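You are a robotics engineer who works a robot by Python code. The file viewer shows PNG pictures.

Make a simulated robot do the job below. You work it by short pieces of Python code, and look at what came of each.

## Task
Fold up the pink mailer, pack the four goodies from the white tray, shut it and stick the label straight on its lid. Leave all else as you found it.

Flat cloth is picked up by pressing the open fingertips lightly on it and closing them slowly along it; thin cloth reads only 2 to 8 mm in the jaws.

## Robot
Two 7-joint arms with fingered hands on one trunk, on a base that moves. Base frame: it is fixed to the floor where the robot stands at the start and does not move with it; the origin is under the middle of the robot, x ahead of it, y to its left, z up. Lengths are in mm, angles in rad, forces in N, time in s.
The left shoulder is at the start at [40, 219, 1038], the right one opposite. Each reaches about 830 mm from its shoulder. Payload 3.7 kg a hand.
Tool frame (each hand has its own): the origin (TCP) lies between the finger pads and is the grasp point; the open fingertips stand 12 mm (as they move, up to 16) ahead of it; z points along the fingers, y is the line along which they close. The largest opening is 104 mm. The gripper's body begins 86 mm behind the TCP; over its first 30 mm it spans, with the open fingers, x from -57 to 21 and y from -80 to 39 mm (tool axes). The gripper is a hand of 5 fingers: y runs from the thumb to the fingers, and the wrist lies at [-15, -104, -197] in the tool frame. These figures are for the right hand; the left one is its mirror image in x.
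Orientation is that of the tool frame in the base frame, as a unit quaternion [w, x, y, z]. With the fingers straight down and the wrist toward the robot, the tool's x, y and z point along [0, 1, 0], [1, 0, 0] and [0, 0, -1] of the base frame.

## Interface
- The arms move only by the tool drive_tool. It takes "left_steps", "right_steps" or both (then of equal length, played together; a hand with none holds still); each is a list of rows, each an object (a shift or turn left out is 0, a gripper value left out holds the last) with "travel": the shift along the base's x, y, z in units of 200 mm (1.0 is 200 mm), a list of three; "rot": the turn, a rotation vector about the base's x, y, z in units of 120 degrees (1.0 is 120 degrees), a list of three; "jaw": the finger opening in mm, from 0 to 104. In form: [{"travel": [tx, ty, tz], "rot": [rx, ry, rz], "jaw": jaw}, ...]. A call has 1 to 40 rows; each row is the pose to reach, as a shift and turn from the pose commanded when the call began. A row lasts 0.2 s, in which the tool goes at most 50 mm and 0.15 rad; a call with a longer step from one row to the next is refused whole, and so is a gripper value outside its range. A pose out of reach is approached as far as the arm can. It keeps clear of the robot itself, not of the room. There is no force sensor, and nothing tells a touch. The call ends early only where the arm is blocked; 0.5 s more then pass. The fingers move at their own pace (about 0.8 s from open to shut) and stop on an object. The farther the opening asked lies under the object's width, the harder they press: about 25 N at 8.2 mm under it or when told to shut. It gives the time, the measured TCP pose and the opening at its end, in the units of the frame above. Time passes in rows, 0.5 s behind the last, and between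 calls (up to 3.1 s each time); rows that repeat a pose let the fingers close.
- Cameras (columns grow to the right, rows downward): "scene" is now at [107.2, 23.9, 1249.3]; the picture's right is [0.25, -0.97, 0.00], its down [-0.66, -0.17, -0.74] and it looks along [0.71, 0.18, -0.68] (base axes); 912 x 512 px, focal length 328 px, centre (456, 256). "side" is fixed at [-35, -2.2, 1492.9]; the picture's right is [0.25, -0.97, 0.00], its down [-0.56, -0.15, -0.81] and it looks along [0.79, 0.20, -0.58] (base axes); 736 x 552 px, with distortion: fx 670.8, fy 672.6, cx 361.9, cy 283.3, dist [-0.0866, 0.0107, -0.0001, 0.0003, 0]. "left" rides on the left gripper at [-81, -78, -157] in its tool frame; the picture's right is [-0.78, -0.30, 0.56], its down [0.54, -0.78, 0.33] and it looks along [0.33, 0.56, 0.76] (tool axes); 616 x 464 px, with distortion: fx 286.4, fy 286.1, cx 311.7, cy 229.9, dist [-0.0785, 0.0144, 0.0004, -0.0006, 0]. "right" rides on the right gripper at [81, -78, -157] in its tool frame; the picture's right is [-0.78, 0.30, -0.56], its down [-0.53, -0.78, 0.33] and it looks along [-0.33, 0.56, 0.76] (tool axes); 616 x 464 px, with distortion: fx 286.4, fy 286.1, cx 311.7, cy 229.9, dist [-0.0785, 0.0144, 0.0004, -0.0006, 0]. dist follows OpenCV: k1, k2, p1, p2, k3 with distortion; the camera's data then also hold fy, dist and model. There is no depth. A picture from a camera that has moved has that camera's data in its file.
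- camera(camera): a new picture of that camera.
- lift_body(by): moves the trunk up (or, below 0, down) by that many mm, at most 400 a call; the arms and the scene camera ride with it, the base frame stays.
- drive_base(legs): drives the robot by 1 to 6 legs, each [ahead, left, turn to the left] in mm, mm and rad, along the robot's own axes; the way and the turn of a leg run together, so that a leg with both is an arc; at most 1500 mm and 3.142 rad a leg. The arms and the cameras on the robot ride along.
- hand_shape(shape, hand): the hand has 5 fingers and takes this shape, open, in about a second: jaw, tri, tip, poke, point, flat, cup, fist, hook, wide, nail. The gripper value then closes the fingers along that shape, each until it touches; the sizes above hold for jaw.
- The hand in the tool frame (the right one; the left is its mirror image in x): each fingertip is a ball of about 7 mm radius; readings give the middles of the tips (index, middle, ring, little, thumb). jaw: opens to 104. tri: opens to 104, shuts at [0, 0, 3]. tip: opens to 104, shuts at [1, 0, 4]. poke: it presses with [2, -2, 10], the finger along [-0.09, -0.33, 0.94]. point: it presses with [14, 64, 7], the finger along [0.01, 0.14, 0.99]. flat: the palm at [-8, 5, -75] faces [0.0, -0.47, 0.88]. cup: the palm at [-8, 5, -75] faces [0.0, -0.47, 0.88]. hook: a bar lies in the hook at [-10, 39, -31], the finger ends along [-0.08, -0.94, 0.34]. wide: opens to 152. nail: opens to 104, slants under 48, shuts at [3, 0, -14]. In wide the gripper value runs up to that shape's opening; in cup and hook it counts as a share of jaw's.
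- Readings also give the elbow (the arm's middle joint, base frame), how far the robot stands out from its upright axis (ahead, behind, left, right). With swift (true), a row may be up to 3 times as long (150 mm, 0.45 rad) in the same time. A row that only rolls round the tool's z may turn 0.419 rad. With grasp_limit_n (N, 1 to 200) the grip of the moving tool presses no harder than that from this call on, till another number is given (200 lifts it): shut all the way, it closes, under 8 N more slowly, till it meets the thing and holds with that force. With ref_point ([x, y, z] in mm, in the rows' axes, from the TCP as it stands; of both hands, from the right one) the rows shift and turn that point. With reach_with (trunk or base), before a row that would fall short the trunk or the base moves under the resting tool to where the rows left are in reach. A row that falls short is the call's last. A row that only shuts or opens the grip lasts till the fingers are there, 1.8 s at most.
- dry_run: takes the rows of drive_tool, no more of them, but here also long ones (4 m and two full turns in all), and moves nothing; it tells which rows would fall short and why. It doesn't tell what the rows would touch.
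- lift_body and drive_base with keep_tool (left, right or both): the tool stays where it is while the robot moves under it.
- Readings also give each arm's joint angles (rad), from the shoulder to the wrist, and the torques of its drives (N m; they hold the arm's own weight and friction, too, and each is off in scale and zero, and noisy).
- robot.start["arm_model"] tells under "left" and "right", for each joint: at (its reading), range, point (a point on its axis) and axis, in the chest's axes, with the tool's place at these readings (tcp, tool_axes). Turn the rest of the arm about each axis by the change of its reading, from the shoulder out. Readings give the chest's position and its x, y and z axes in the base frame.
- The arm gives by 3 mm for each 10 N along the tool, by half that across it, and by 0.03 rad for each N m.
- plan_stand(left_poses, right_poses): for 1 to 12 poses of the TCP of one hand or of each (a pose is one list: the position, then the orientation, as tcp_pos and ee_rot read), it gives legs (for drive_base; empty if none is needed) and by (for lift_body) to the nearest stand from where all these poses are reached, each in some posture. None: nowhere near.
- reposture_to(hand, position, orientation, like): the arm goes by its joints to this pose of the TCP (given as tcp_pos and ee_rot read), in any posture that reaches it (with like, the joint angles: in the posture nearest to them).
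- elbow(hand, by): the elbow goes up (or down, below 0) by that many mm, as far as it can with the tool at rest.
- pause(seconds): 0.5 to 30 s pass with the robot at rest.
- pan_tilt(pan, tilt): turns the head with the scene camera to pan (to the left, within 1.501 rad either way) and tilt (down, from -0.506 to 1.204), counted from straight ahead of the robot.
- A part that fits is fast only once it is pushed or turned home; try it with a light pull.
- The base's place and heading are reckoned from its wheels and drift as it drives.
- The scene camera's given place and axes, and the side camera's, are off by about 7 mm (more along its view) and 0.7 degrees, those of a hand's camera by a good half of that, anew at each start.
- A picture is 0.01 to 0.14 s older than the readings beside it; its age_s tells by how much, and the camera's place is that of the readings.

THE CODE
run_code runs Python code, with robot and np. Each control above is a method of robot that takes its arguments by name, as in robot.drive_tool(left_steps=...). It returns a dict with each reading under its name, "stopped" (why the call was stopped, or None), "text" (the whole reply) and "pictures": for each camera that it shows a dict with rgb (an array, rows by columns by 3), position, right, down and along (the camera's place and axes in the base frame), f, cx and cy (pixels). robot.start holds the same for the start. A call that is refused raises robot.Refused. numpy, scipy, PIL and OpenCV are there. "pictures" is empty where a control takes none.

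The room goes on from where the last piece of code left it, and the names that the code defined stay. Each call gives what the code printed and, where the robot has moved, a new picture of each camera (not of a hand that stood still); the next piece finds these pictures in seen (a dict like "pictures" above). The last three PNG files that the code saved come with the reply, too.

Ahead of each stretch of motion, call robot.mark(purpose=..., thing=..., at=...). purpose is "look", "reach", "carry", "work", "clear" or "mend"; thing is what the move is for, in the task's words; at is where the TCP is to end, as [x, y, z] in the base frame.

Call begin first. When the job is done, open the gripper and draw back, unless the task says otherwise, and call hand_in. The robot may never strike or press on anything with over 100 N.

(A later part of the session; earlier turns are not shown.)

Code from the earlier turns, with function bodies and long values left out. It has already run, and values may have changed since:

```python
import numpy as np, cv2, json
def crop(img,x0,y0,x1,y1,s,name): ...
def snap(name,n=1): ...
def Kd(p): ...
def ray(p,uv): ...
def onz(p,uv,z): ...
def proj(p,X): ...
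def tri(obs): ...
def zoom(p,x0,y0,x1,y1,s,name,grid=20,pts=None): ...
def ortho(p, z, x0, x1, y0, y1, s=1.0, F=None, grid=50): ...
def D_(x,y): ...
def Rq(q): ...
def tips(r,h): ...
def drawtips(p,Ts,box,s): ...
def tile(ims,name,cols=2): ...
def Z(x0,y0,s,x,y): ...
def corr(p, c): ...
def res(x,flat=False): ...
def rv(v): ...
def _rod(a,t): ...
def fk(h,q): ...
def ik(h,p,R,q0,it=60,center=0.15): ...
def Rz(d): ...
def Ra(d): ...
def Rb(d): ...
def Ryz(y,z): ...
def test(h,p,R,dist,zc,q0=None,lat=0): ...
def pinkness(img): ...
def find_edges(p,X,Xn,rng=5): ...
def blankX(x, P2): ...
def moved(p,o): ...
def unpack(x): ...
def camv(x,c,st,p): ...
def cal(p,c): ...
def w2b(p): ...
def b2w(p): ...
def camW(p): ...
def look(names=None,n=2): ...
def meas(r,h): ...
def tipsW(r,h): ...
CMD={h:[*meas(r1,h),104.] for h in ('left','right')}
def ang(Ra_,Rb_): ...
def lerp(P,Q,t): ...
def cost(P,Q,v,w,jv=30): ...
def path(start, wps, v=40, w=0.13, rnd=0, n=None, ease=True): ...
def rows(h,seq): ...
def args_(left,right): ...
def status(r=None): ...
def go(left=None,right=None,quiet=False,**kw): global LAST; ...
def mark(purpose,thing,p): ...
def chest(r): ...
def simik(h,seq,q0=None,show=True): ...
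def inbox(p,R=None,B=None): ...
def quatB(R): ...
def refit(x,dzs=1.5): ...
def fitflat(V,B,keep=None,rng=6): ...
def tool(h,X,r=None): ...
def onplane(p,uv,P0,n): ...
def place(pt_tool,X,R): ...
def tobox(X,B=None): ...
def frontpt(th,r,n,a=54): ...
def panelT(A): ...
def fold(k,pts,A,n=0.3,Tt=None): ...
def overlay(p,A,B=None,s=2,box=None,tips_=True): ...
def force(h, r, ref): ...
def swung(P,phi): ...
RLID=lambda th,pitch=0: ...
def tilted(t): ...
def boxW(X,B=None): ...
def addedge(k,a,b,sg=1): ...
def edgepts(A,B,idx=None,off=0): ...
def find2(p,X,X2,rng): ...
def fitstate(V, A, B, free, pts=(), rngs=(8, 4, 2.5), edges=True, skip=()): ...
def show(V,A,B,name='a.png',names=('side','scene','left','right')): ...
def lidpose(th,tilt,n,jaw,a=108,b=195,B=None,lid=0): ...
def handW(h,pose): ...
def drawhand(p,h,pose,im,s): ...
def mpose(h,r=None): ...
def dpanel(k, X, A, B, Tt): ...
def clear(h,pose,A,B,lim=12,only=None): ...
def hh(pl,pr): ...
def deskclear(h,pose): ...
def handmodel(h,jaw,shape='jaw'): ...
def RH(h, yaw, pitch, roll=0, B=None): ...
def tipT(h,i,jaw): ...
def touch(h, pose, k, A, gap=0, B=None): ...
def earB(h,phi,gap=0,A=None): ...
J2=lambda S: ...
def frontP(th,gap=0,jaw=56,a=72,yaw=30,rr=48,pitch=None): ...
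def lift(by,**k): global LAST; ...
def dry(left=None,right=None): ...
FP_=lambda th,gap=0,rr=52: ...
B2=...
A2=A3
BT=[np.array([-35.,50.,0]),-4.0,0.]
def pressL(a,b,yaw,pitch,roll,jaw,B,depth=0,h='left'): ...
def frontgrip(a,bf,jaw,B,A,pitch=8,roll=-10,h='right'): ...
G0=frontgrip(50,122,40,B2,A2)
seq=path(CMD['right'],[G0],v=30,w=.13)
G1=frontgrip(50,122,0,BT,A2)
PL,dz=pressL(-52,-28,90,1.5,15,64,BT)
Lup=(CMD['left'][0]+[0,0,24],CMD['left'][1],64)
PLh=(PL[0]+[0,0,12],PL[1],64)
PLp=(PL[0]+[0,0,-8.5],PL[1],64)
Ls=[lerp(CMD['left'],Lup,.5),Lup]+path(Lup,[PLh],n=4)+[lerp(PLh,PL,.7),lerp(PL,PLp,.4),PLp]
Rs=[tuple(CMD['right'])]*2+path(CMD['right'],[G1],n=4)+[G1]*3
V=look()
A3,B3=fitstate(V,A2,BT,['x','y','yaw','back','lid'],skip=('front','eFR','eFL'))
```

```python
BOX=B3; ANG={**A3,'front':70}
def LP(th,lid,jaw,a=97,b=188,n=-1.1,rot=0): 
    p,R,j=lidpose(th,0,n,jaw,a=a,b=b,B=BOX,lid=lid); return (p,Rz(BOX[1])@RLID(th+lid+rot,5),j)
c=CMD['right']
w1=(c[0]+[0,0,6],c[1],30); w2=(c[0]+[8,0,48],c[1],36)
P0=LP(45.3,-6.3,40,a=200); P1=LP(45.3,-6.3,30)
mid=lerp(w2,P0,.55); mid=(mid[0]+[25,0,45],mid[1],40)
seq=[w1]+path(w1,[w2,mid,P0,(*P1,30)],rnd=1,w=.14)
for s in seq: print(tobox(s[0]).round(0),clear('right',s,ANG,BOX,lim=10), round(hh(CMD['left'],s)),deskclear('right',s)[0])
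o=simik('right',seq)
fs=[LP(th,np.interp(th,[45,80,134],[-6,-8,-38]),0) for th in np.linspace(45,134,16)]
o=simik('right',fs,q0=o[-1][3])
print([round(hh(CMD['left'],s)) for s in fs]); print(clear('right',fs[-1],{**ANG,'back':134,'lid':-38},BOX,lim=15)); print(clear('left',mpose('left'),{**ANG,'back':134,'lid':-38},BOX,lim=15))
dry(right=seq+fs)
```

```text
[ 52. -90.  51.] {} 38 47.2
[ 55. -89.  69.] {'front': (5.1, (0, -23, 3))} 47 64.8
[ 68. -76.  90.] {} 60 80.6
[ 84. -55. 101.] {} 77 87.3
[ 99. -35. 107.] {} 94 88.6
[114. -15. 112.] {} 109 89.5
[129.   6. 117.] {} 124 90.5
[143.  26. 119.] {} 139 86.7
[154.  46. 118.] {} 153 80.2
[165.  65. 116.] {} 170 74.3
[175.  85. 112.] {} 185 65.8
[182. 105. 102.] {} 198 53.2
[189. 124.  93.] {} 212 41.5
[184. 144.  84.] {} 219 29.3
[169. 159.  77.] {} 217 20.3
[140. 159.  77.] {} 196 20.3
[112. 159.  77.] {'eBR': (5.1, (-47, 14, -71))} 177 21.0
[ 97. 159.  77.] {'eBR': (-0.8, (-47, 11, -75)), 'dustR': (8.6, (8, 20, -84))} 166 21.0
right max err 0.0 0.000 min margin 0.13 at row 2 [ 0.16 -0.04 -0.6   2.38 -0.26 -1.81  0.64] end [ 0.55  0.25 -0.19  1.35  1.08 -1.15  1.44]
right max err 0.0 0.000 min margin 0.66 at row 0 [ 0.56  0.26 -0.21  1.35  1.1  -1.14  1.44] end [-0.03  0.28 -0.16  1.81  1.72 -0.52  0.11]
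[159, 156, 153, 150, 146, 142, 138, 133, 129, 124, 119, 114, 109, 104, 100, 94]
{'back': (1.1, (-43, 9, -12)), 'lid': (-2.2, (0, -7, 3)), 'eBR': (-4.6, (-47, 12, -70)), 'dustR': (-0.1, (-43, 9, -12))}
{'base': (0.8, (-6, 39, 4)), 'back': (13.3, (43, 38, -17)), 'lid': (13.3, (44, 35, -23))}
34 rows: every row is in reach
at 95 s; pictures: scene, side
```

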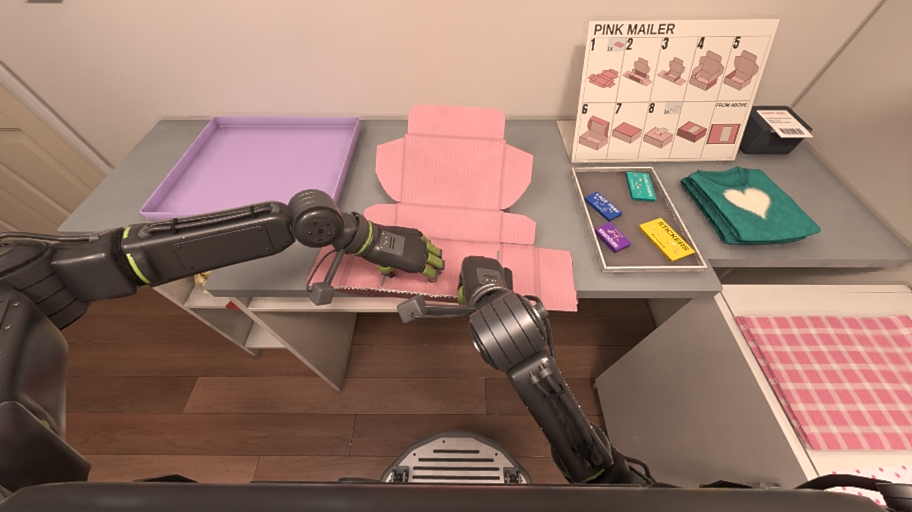

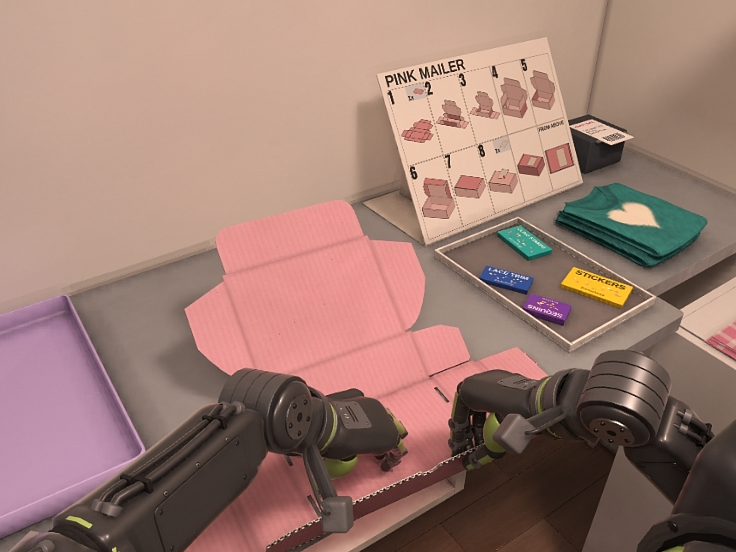

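```python
def LP(th,lid,jaw,a=97,b=192,n=-1.1,rot=0,inp=8):
    p=boxW(fold('lid',(a,b),{'back':th,'lid':lid},n=n))[0]
    return (p,Rz(BOX[1])@Ra(th+lid+rot)@Rz(inp)@RLID(0,5),jaw)
P0=LP(45.3,-6.3,40,a=198,b=200); P1=LP(45.3,-6.3,30)
w2=(c[0]+[6,0,48],c[1],36)
mid=lerp(w2,P0,.55); mid=(mid[0]+[25,0,40],mid[1],40)
seq=[(c[0]+[0,0,4],c[1],34)]+path((c[0]+[0,0,4],c[1],34),[w2,mid,P0,(*P1,30)],rnd=1,w=.14)
for s in seq: print(tobox(s[0]).round(0),clear('right',s,ANG,BOX,lim=10), round(hh(CMD['left'],s)),deskclear('right',s)[0])
print(clear('right',LP(134,-38,2),{**ANG,'back':134,'lid':-38},BOX,lim=15))
ok=all(min([v[0] for v in clear('right',s,ANG,BOX,lim=10).values()]+[10])>3 for s in seq)
if ok:
    mark('reach','lid of the pink mailer, to fold its back wall',P1[0])
    r=go(right=seq,grasp_limit_n=200)
    V=look(); show(V,ANG,BOX,'a.png')
```

```text
[ 52. -90.  49.] {} 37 45.4
[ 54. -89.  68.] {'front': (7.4, (0, -25, 3))} 45 62.9
[ 67. -75.  90.] {} 59 80.4
[ 84. -52. 102.] {} 76 87.9
[100. -29. 107.] {} 95 89.1
[117.  -6. 113.] {} 111 90.2
[133.  17. 118.] {} 129 91.7
[146.  39. 118.] {} 145 86.0
[158.  61. 118.] {} 162 80.1
[170.  84. 117.] {} 182 74.7
[178. 106. 108.] {} 196 62.4
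[185. 127. 100.] {} 212 50.9
[184. 149.  91.] {} 223 39.8
[169. 166.  83.] {} 223 29.9
[141. 165.  81.] {} 201 28.4
[112. 163.  80.] {} 181 27.7
[ 97. 162.  79.] {'dustR': (5.8, (7, 15, -87))} 172 27.0
{'back': (5.7, (-43, 9, -12)), 'lid': (-2.2, (0, -7, 3)), 'eBR': (5.9, (-43, 9, -12)), 'dustR': (-0.4, (-27, 7, 0))}
left p [-91.4  24.4  12. ] err [-2.6 -1.3  8.5] rot err [0.4 0.5 0.2] gap 64.4 q [ 1.21  0.83 -1.57  1.89  1.48 -0.71 -0.76]
   tips [[-6.2, 40.1, 3.8], [11.2, 39.5, 3.8], [26.7, 39.9, 0.4], [43.0, 41.4, -12.3], [0.6, -40.2, 3.2]] tq [6.49, 0.95, 1.95, -1.28, -0.42, 0.05, -0.07]
right p [ 82.2 200.1  82. ] err [ 2.4 -1.   2.9] rot err [ 0.  -0.2 -0.3] gap 31.4 q [ 0.64  0.23 -0.16  1.29  1.04 -1.3   1.35]
   tips [[5.9, 21.6, 4.5], [-10.8, 22.1, 4.0], [-26.3, 22.5, -0.3], [-41.4, 24.4, -12.1], [-0.4, -24.2, 2.8]] tq [16.97, 0.74, 1.22, 4.48, 0.9, 0.89, -0.06]
t 99.2 stopped None chest [211.9, -249.8, 1208.7]
at 99 s; pictures: scene, right, side, a.png
```

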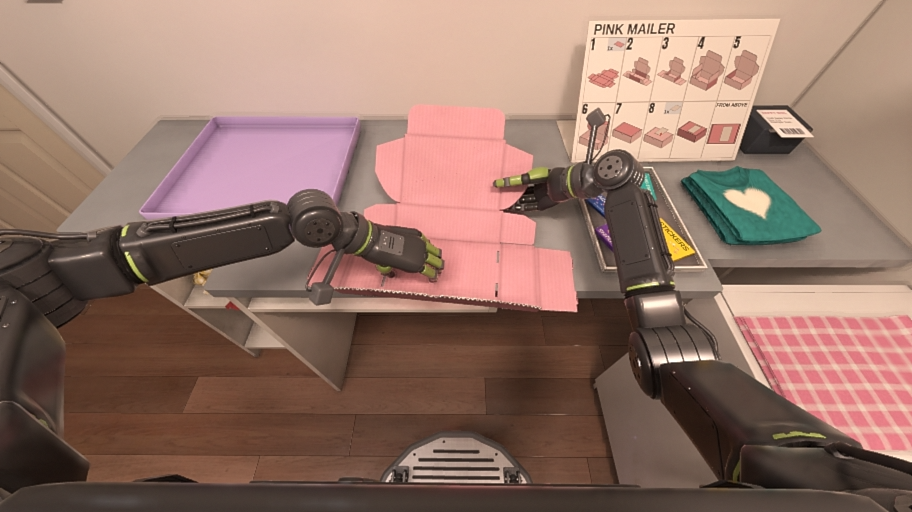

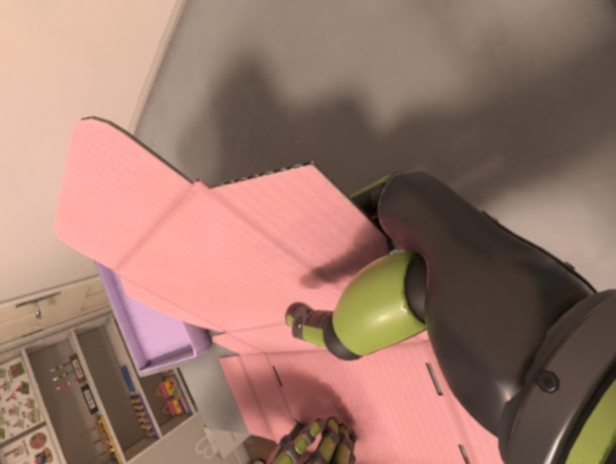

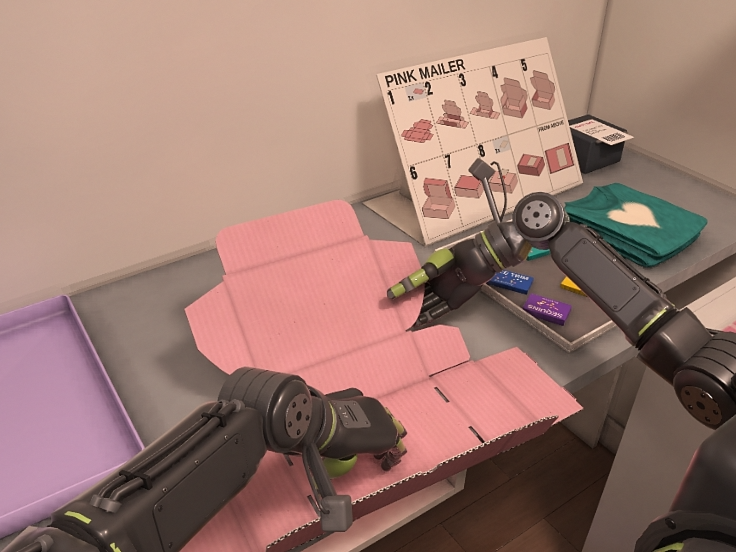

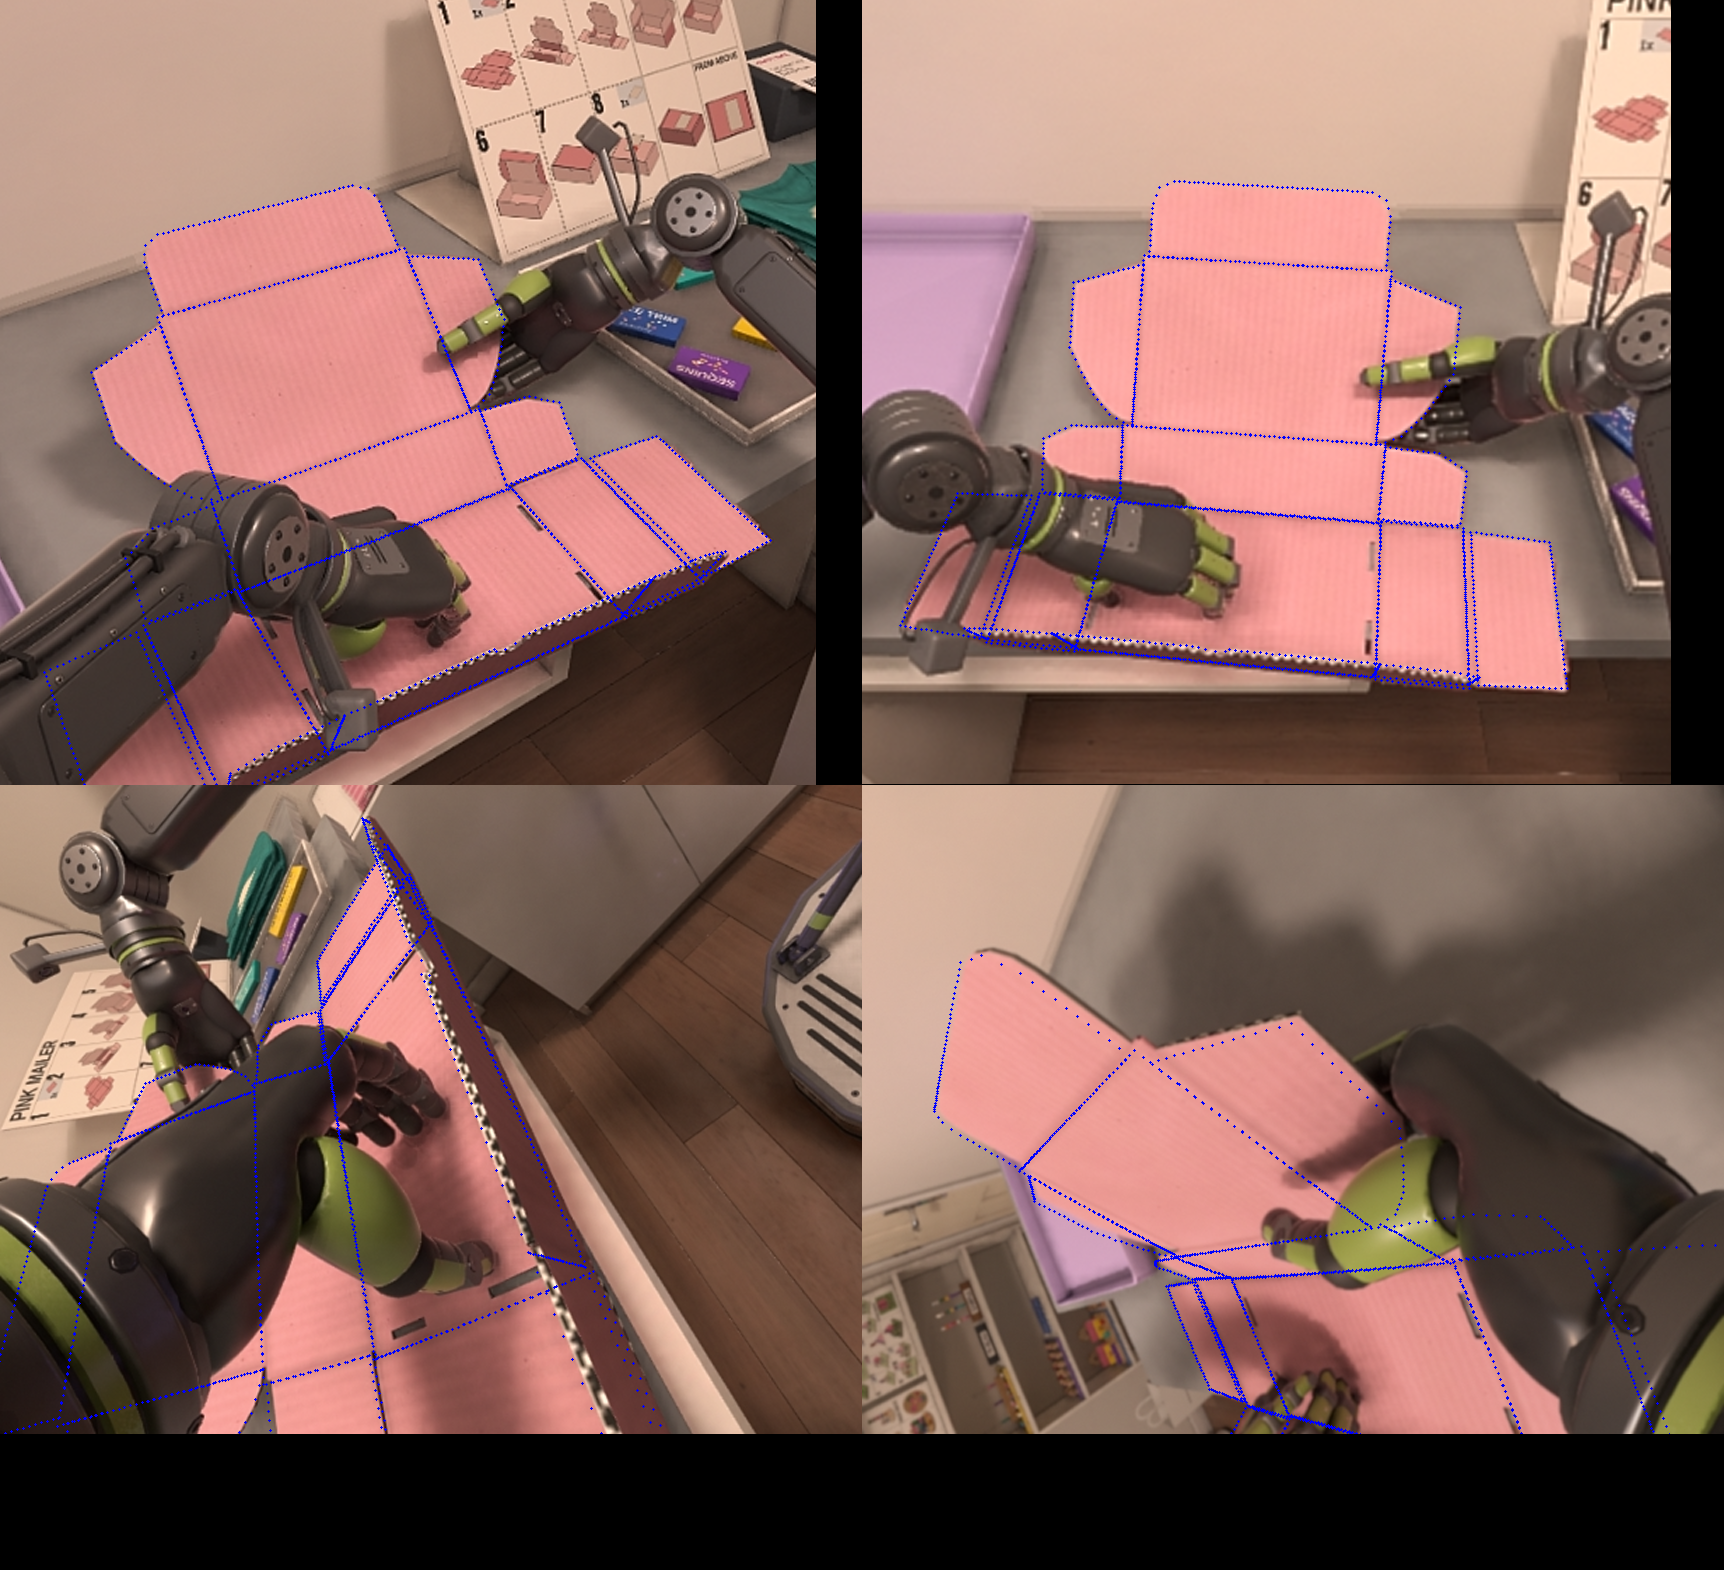

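```python
ths=[48,54,61,68,75,82,89,96,103,110,116,122,126]
lids=np.interp(ths,[45,70,96,134],[-6,-6,-18,-38]); jaws=np.interp(ths,[45,61,82,89],[26,7,5,0])
fs=[LP(t,l,j) for t,l,j in zip(ths,lids,jaws)]
fs=[(p+np.array([-1,0,-1.5]),R,j) for p,R,j in fs]
mark('work','back wall of the pink mailer',fs[-1][0])
r=go(right=fs)
V=look(); A4,B4=fitstate(V,{**ANG,'back':126,'lid':lids[-1]},BOX,['x','y','yaw','back','lid'],rngs=(12,6,3,2.5),skip=('front','eFR','eFL')); show(V,A4,B4,'a.png')
```

```text
left p [-91.5  23.8  12. ] err [-2.7 -1.9  8.5] rot err [0.4 0.5 0.2] gap 63.5 q [ 1.21  0.83 -1.57  1.88  1.47 -0.71 -0.76]
   tips [[-5.3, 37.7, 3.5], [11.2, 39.5, 3.8], [26.7, 39.9, 0.4], [43.0, 41.4, -12.3], [0.8, -38.7, 2.6]] tq [7.39, 0.75, 1.44, -0.49, -0.21, -0.12, 0.04]
right p [ 67.5  73.5 112.5] err [1.6 0.2 8.9] rot err [ 1.4  0.3 -0.1] gap 4.4 q [ 0.02  0.26 -0.11  1.92  1.26 -0.64  0.52]
   tips [[7.3, 5.1, 3.2], [-11.6, 8.6, 3.1], [-26.8, 10.1, 0.2], [-41.8, 10.5, -12.0], [0.9, -7.1, 0.9]] tq [2.11, 3.86, -0.01, 1.55, -0.9, -0.47, -0.1]
t 102.3 stopped None chest [210.3, -248.7, 1207.6]
fit {'x': -32.4, 'y': 47.2, 'yaw': -7.4, 'back': 111.9, 'lid': -10.6} {'inR': 65, 'eBR': 41, 'dustR': 63, 'tuck': 117, 'dustL': 60, 'inL': 19, 'eBL': 4} pts
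at 102 s; pictures: scene, right, side, a.png
```

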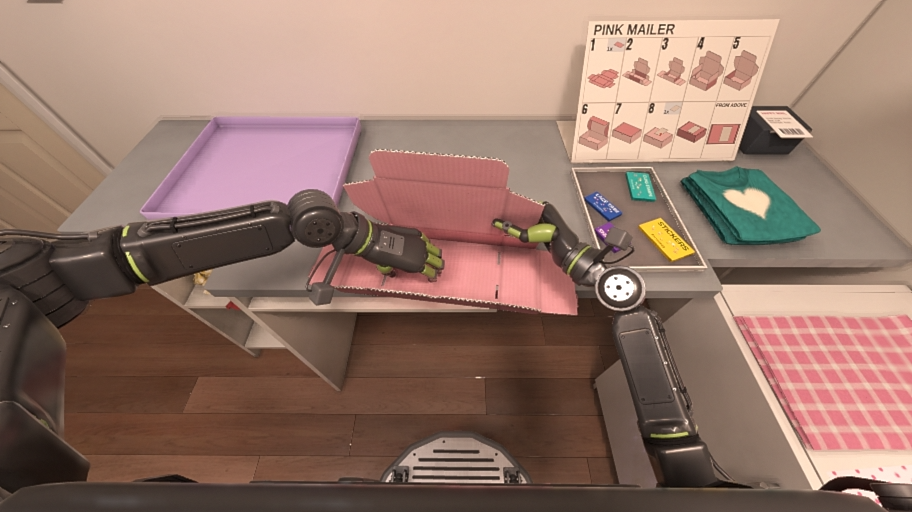

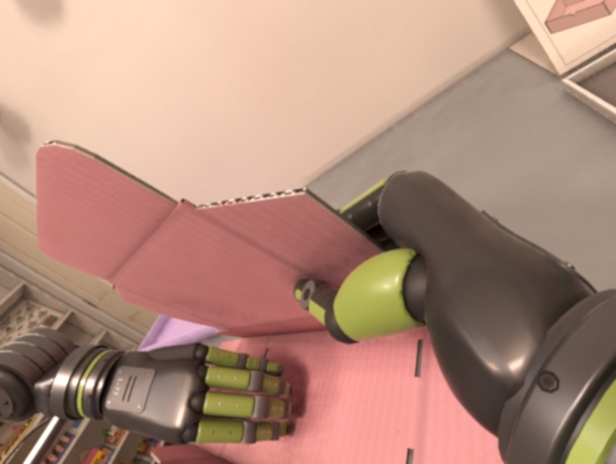

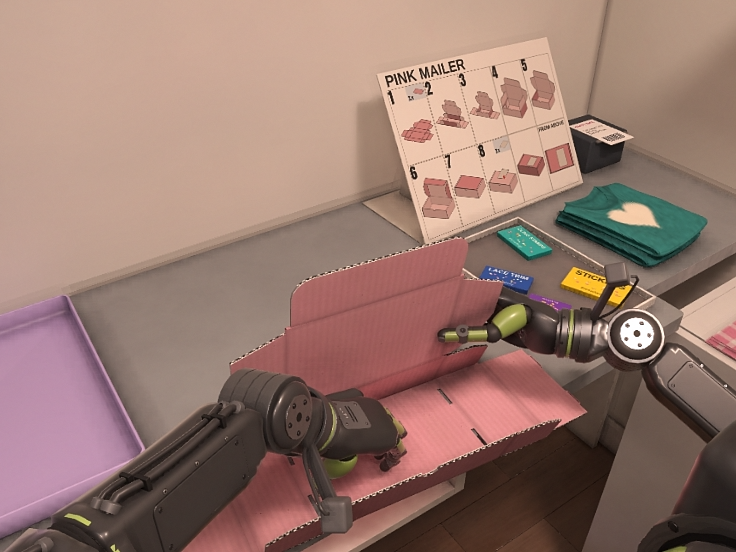

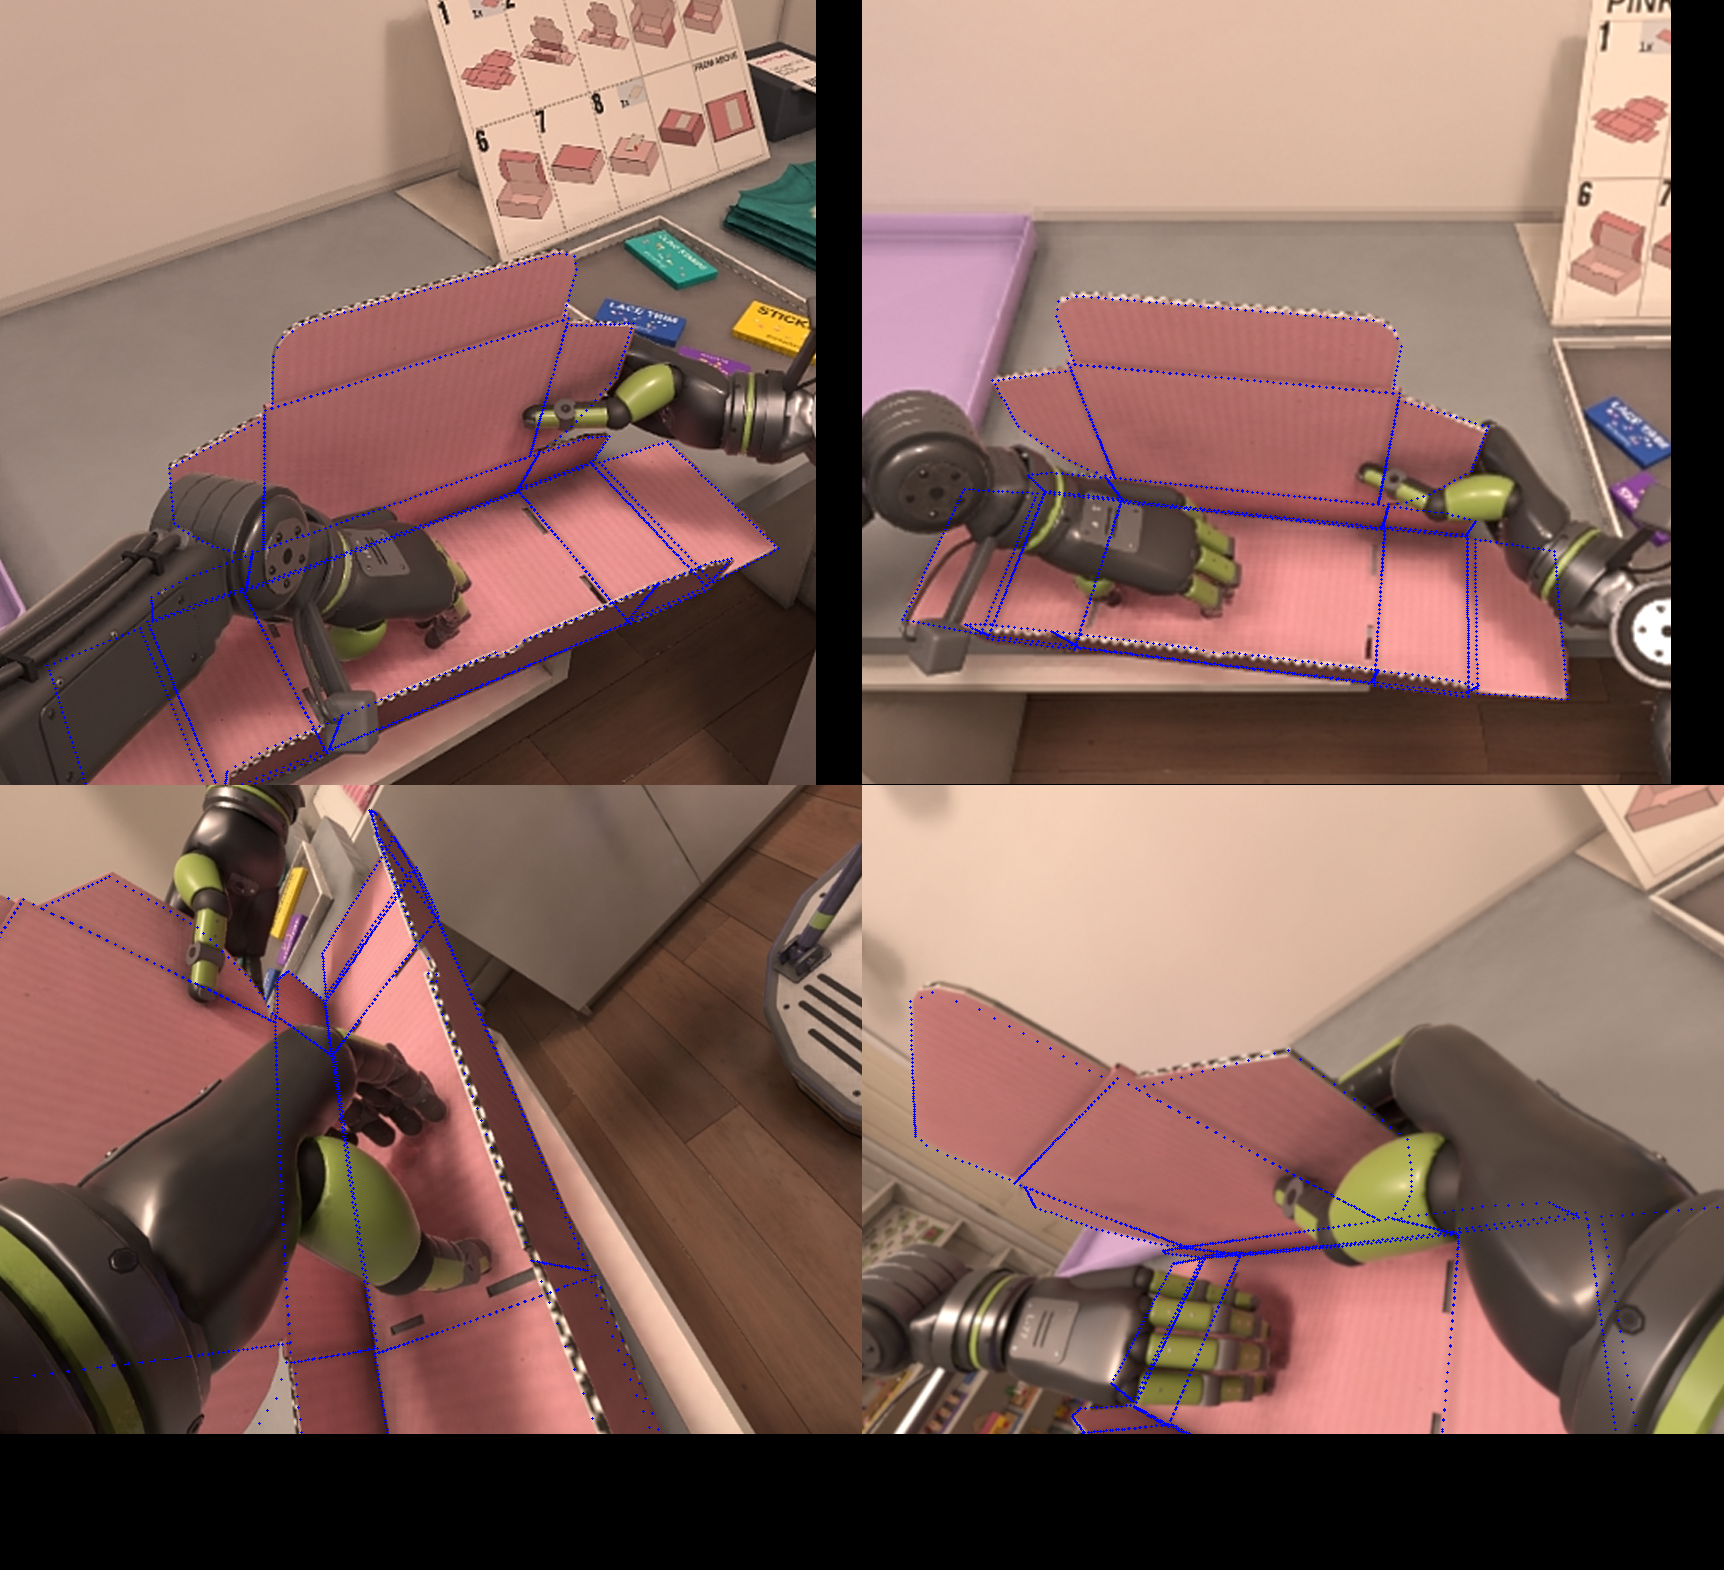

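```python
BOX=B4; ANG={**A4,'front':70}
print(tobox(mpose('right')[0]), tobox(LP(111.9,-10.6,0)[0]))
off=mpose('right')[0]-LP(111.9,-10.6,0)[0]-(mpose('right')[0]-CMD['right'][0]); print(off)
fs=[LP(t,l,0,rot=ro) for t,l,ro in ((118,-18,-8),(124,-26,-7),(129,-32,-6),(131,-35,-6))]
fs=[(p+off,R,j) for p,R,j in fs]
print([f[0].round(1) for f in fs],CMD['right'][0])
r=go(right=fs)
V=look(); A4,B4=fitstate(V,{**ANG,'back':129,'lid':-32},BOX,['x','y','yaw','back','lid'],rngs=(12,6,3,2.5),skip=('front','eFR','eFL')); show(V,A4,B4,'a.png')
```

```text
[ 95.68492545  38.945828   112.5       ] [ 97.485       39.69285732 112.14215809]
[-3.52123649 -0.66563239 -8.53911675]
[array([ 65.2,  68.1, 100.8]), array([64.7, 64. , 97.5]), array([64.2, 60.2, 94.1]), array([64.1, 59.3, 92.7])] [ 65.87912961  73.39473701 103.60304133]
left p [-91.5  24.2  12.1] err [-2.7 -1.4  8.6] rot err [0.6 0.1 0.2] gap 62.9 q [ 1.2   0.83 -1.57  1.88  1.48 -0.7  -0.77]
   tips [[-6.0, 38.2, 3.9], [11.2, 39.5, 3.8], [26.7, 39.9, 0.4], [43.0, 41.4, -12.3], [-0.7, -39.1, 2.8]] tq [6.78, 0.45, 1.56, 0.25, 0.05, -0.31, 0.14]
right p [ 66.4  59.6 102.2] err [2.3 0.3 9.5] rot err [1.3 0.  0.1] gap 5.3 q [-0.04  0.25 -0.11  1.97  1.18 -0.64  0.6 ]
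   tips [[5.5, 5.2, 1.0], [-10.9, 6.5, 3.2], [-26.6, 9.9, -1.7], [-43.5, 9.6, -11.8], [0.9, -7.1, 0.9]] tq [1.99, 4.24, 0.05, 0.65, -1.68, -0.57, -0.14]
t 103.6 stopped None chest [210.0, -249.0, 1207.5]
fit {'x': -32.0, 'y': 46.0, 'yaw': -7.4, 'back': 129.4, 'lid': -31.1} {'inR': 48, 'dustR': 55, 'tuck': 126, 'dustL': 52, 'inL': 19, 'eBR': 17, 'eBL': 10} pts
at 104 s; pictures: scene, right, side, a.png
```

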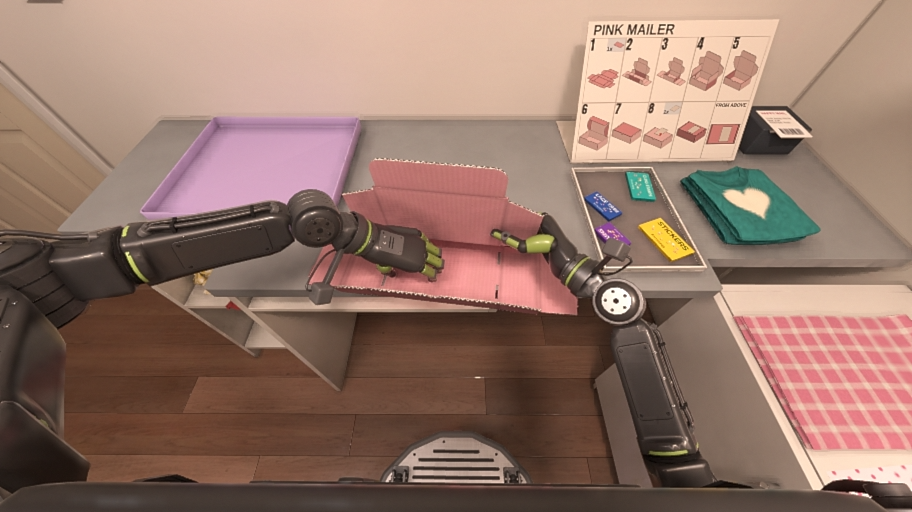

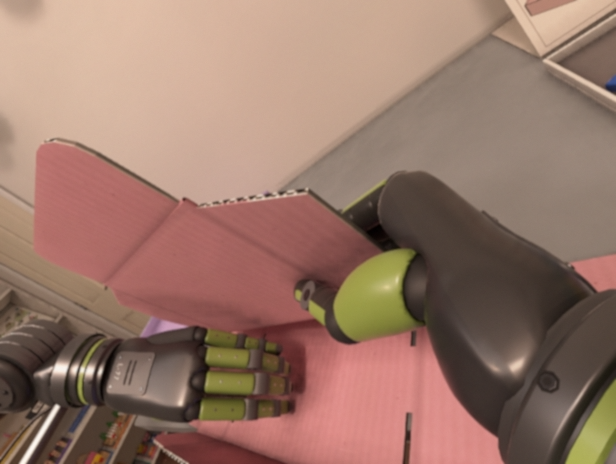

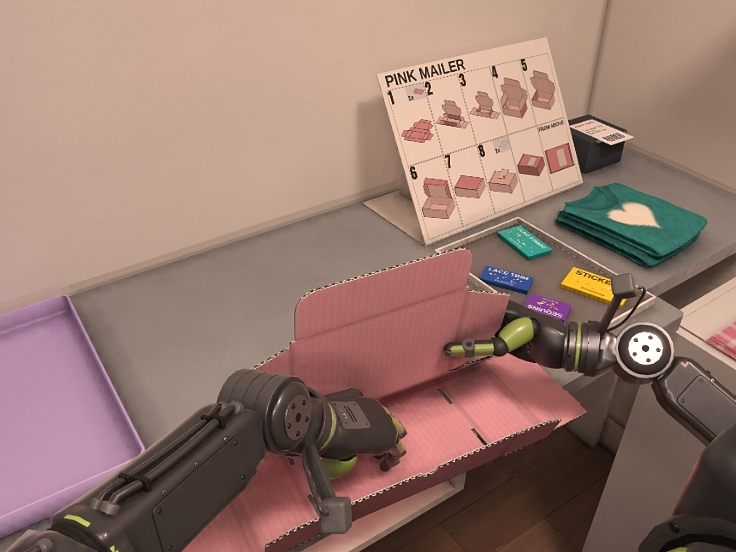

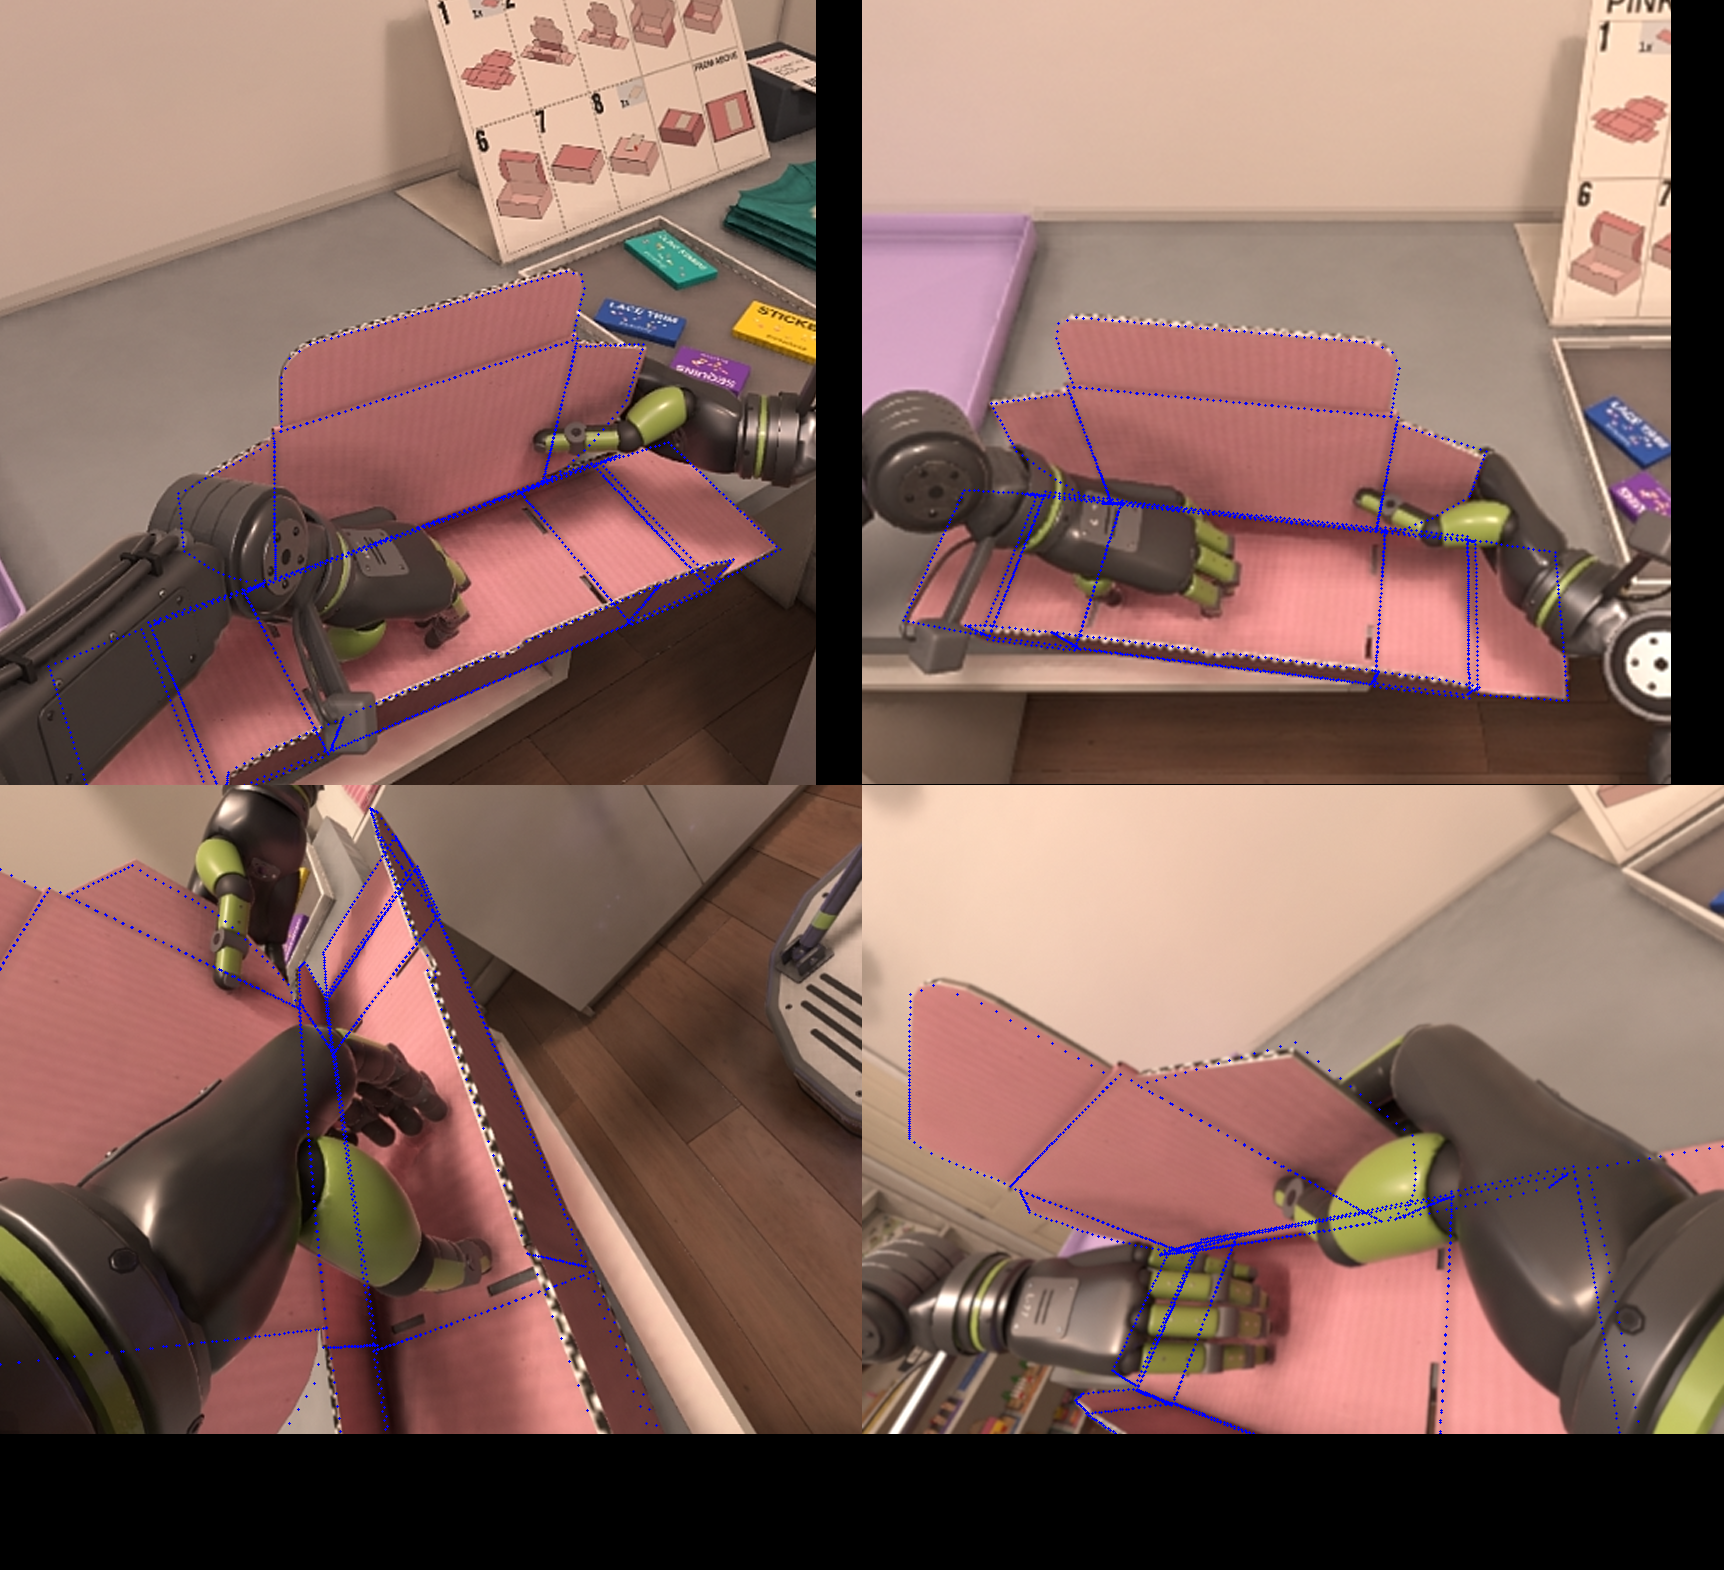

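```python
BOX=B4; ANG={**A4,'front':70}
off=CMD['right'][0]-LP(129.4,-31.1,0)[0]; print(off)
fs=[LP(t,l,0,rot=ro) for t,l,ro in ((134,-38,-7),(137.5,-43,-7))]
fs=[(p+off,R,j) for p,R,j in fs]
print([f[0].round(1) for f in fs],CMD['right'][0])
r=go(right=fs)
V=look(); A4,B4=fitstate(V,{**ANG,'back':135,'lid':-39},BOX,['x','y','yaw','back','lid'],rngs=(8,4,3,2.5),skip=('front','eFR','eFL')); show(V,A4,B4,'a.png')
```

```text
[-3.78956453  1.2179509  -9.50105041]
[array([63.8, 57.4, 89.4]), array([63.6, 55.9, 86.6])] [64.06332009 59.33022275 92.71578965]
left p [-92.   24.3  11.9] err [-3.1 -1.4  8.4] rot err [0.5 0.2 0.1] gap 61.5 q [ 1.2   0.83 -1.57  1.88  1.48 -0.7  -0.77]
   tips [[-6.0, 38.2, 3.9], [11.2, 39.5, 3.8], [26.7, 39.9, 0.4], [43.0, 41.4, -12.3], [-0.7, -39.1, 2.8]] tq [6.46, 0.3, 1.49, 0.9, 0.29, -0.07, 0.13]
right p [65.6 56.4 96.9] err [ 1.9  0.5 10.3] rot err [ 1.2  0.  -0.1] gap 5.4 q [-0.05  0.24 -0.1   1.97  1.15 -0.66  0.64]
   tips [[5.5, 5.2, 1.0], [-10.9, 6.5, 3.2], [-27.1, 9.3, -1.8], [-42.4, 9.2, -11.6], [2.4, -5.3, 0.9]] tq [1.33, 4.51, -0.6, 0.84, -1.85, -0.75, -0.22]
t 104.5 stopped None chest [209.9, -248.8, 1207.6]
fit {'x': -32.4, 'y': 45.4, 'yaw': -7.5, 'back': 138.3, 'lid': -45.6} {'inR': 52, 'eBR': 2, 'dustR': 70, 'tuck': 122, 'dustL': 45, 'inL': 19, 'eBL': 6} pts
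at 105 s; pictures: scene, right, side, a.png
```

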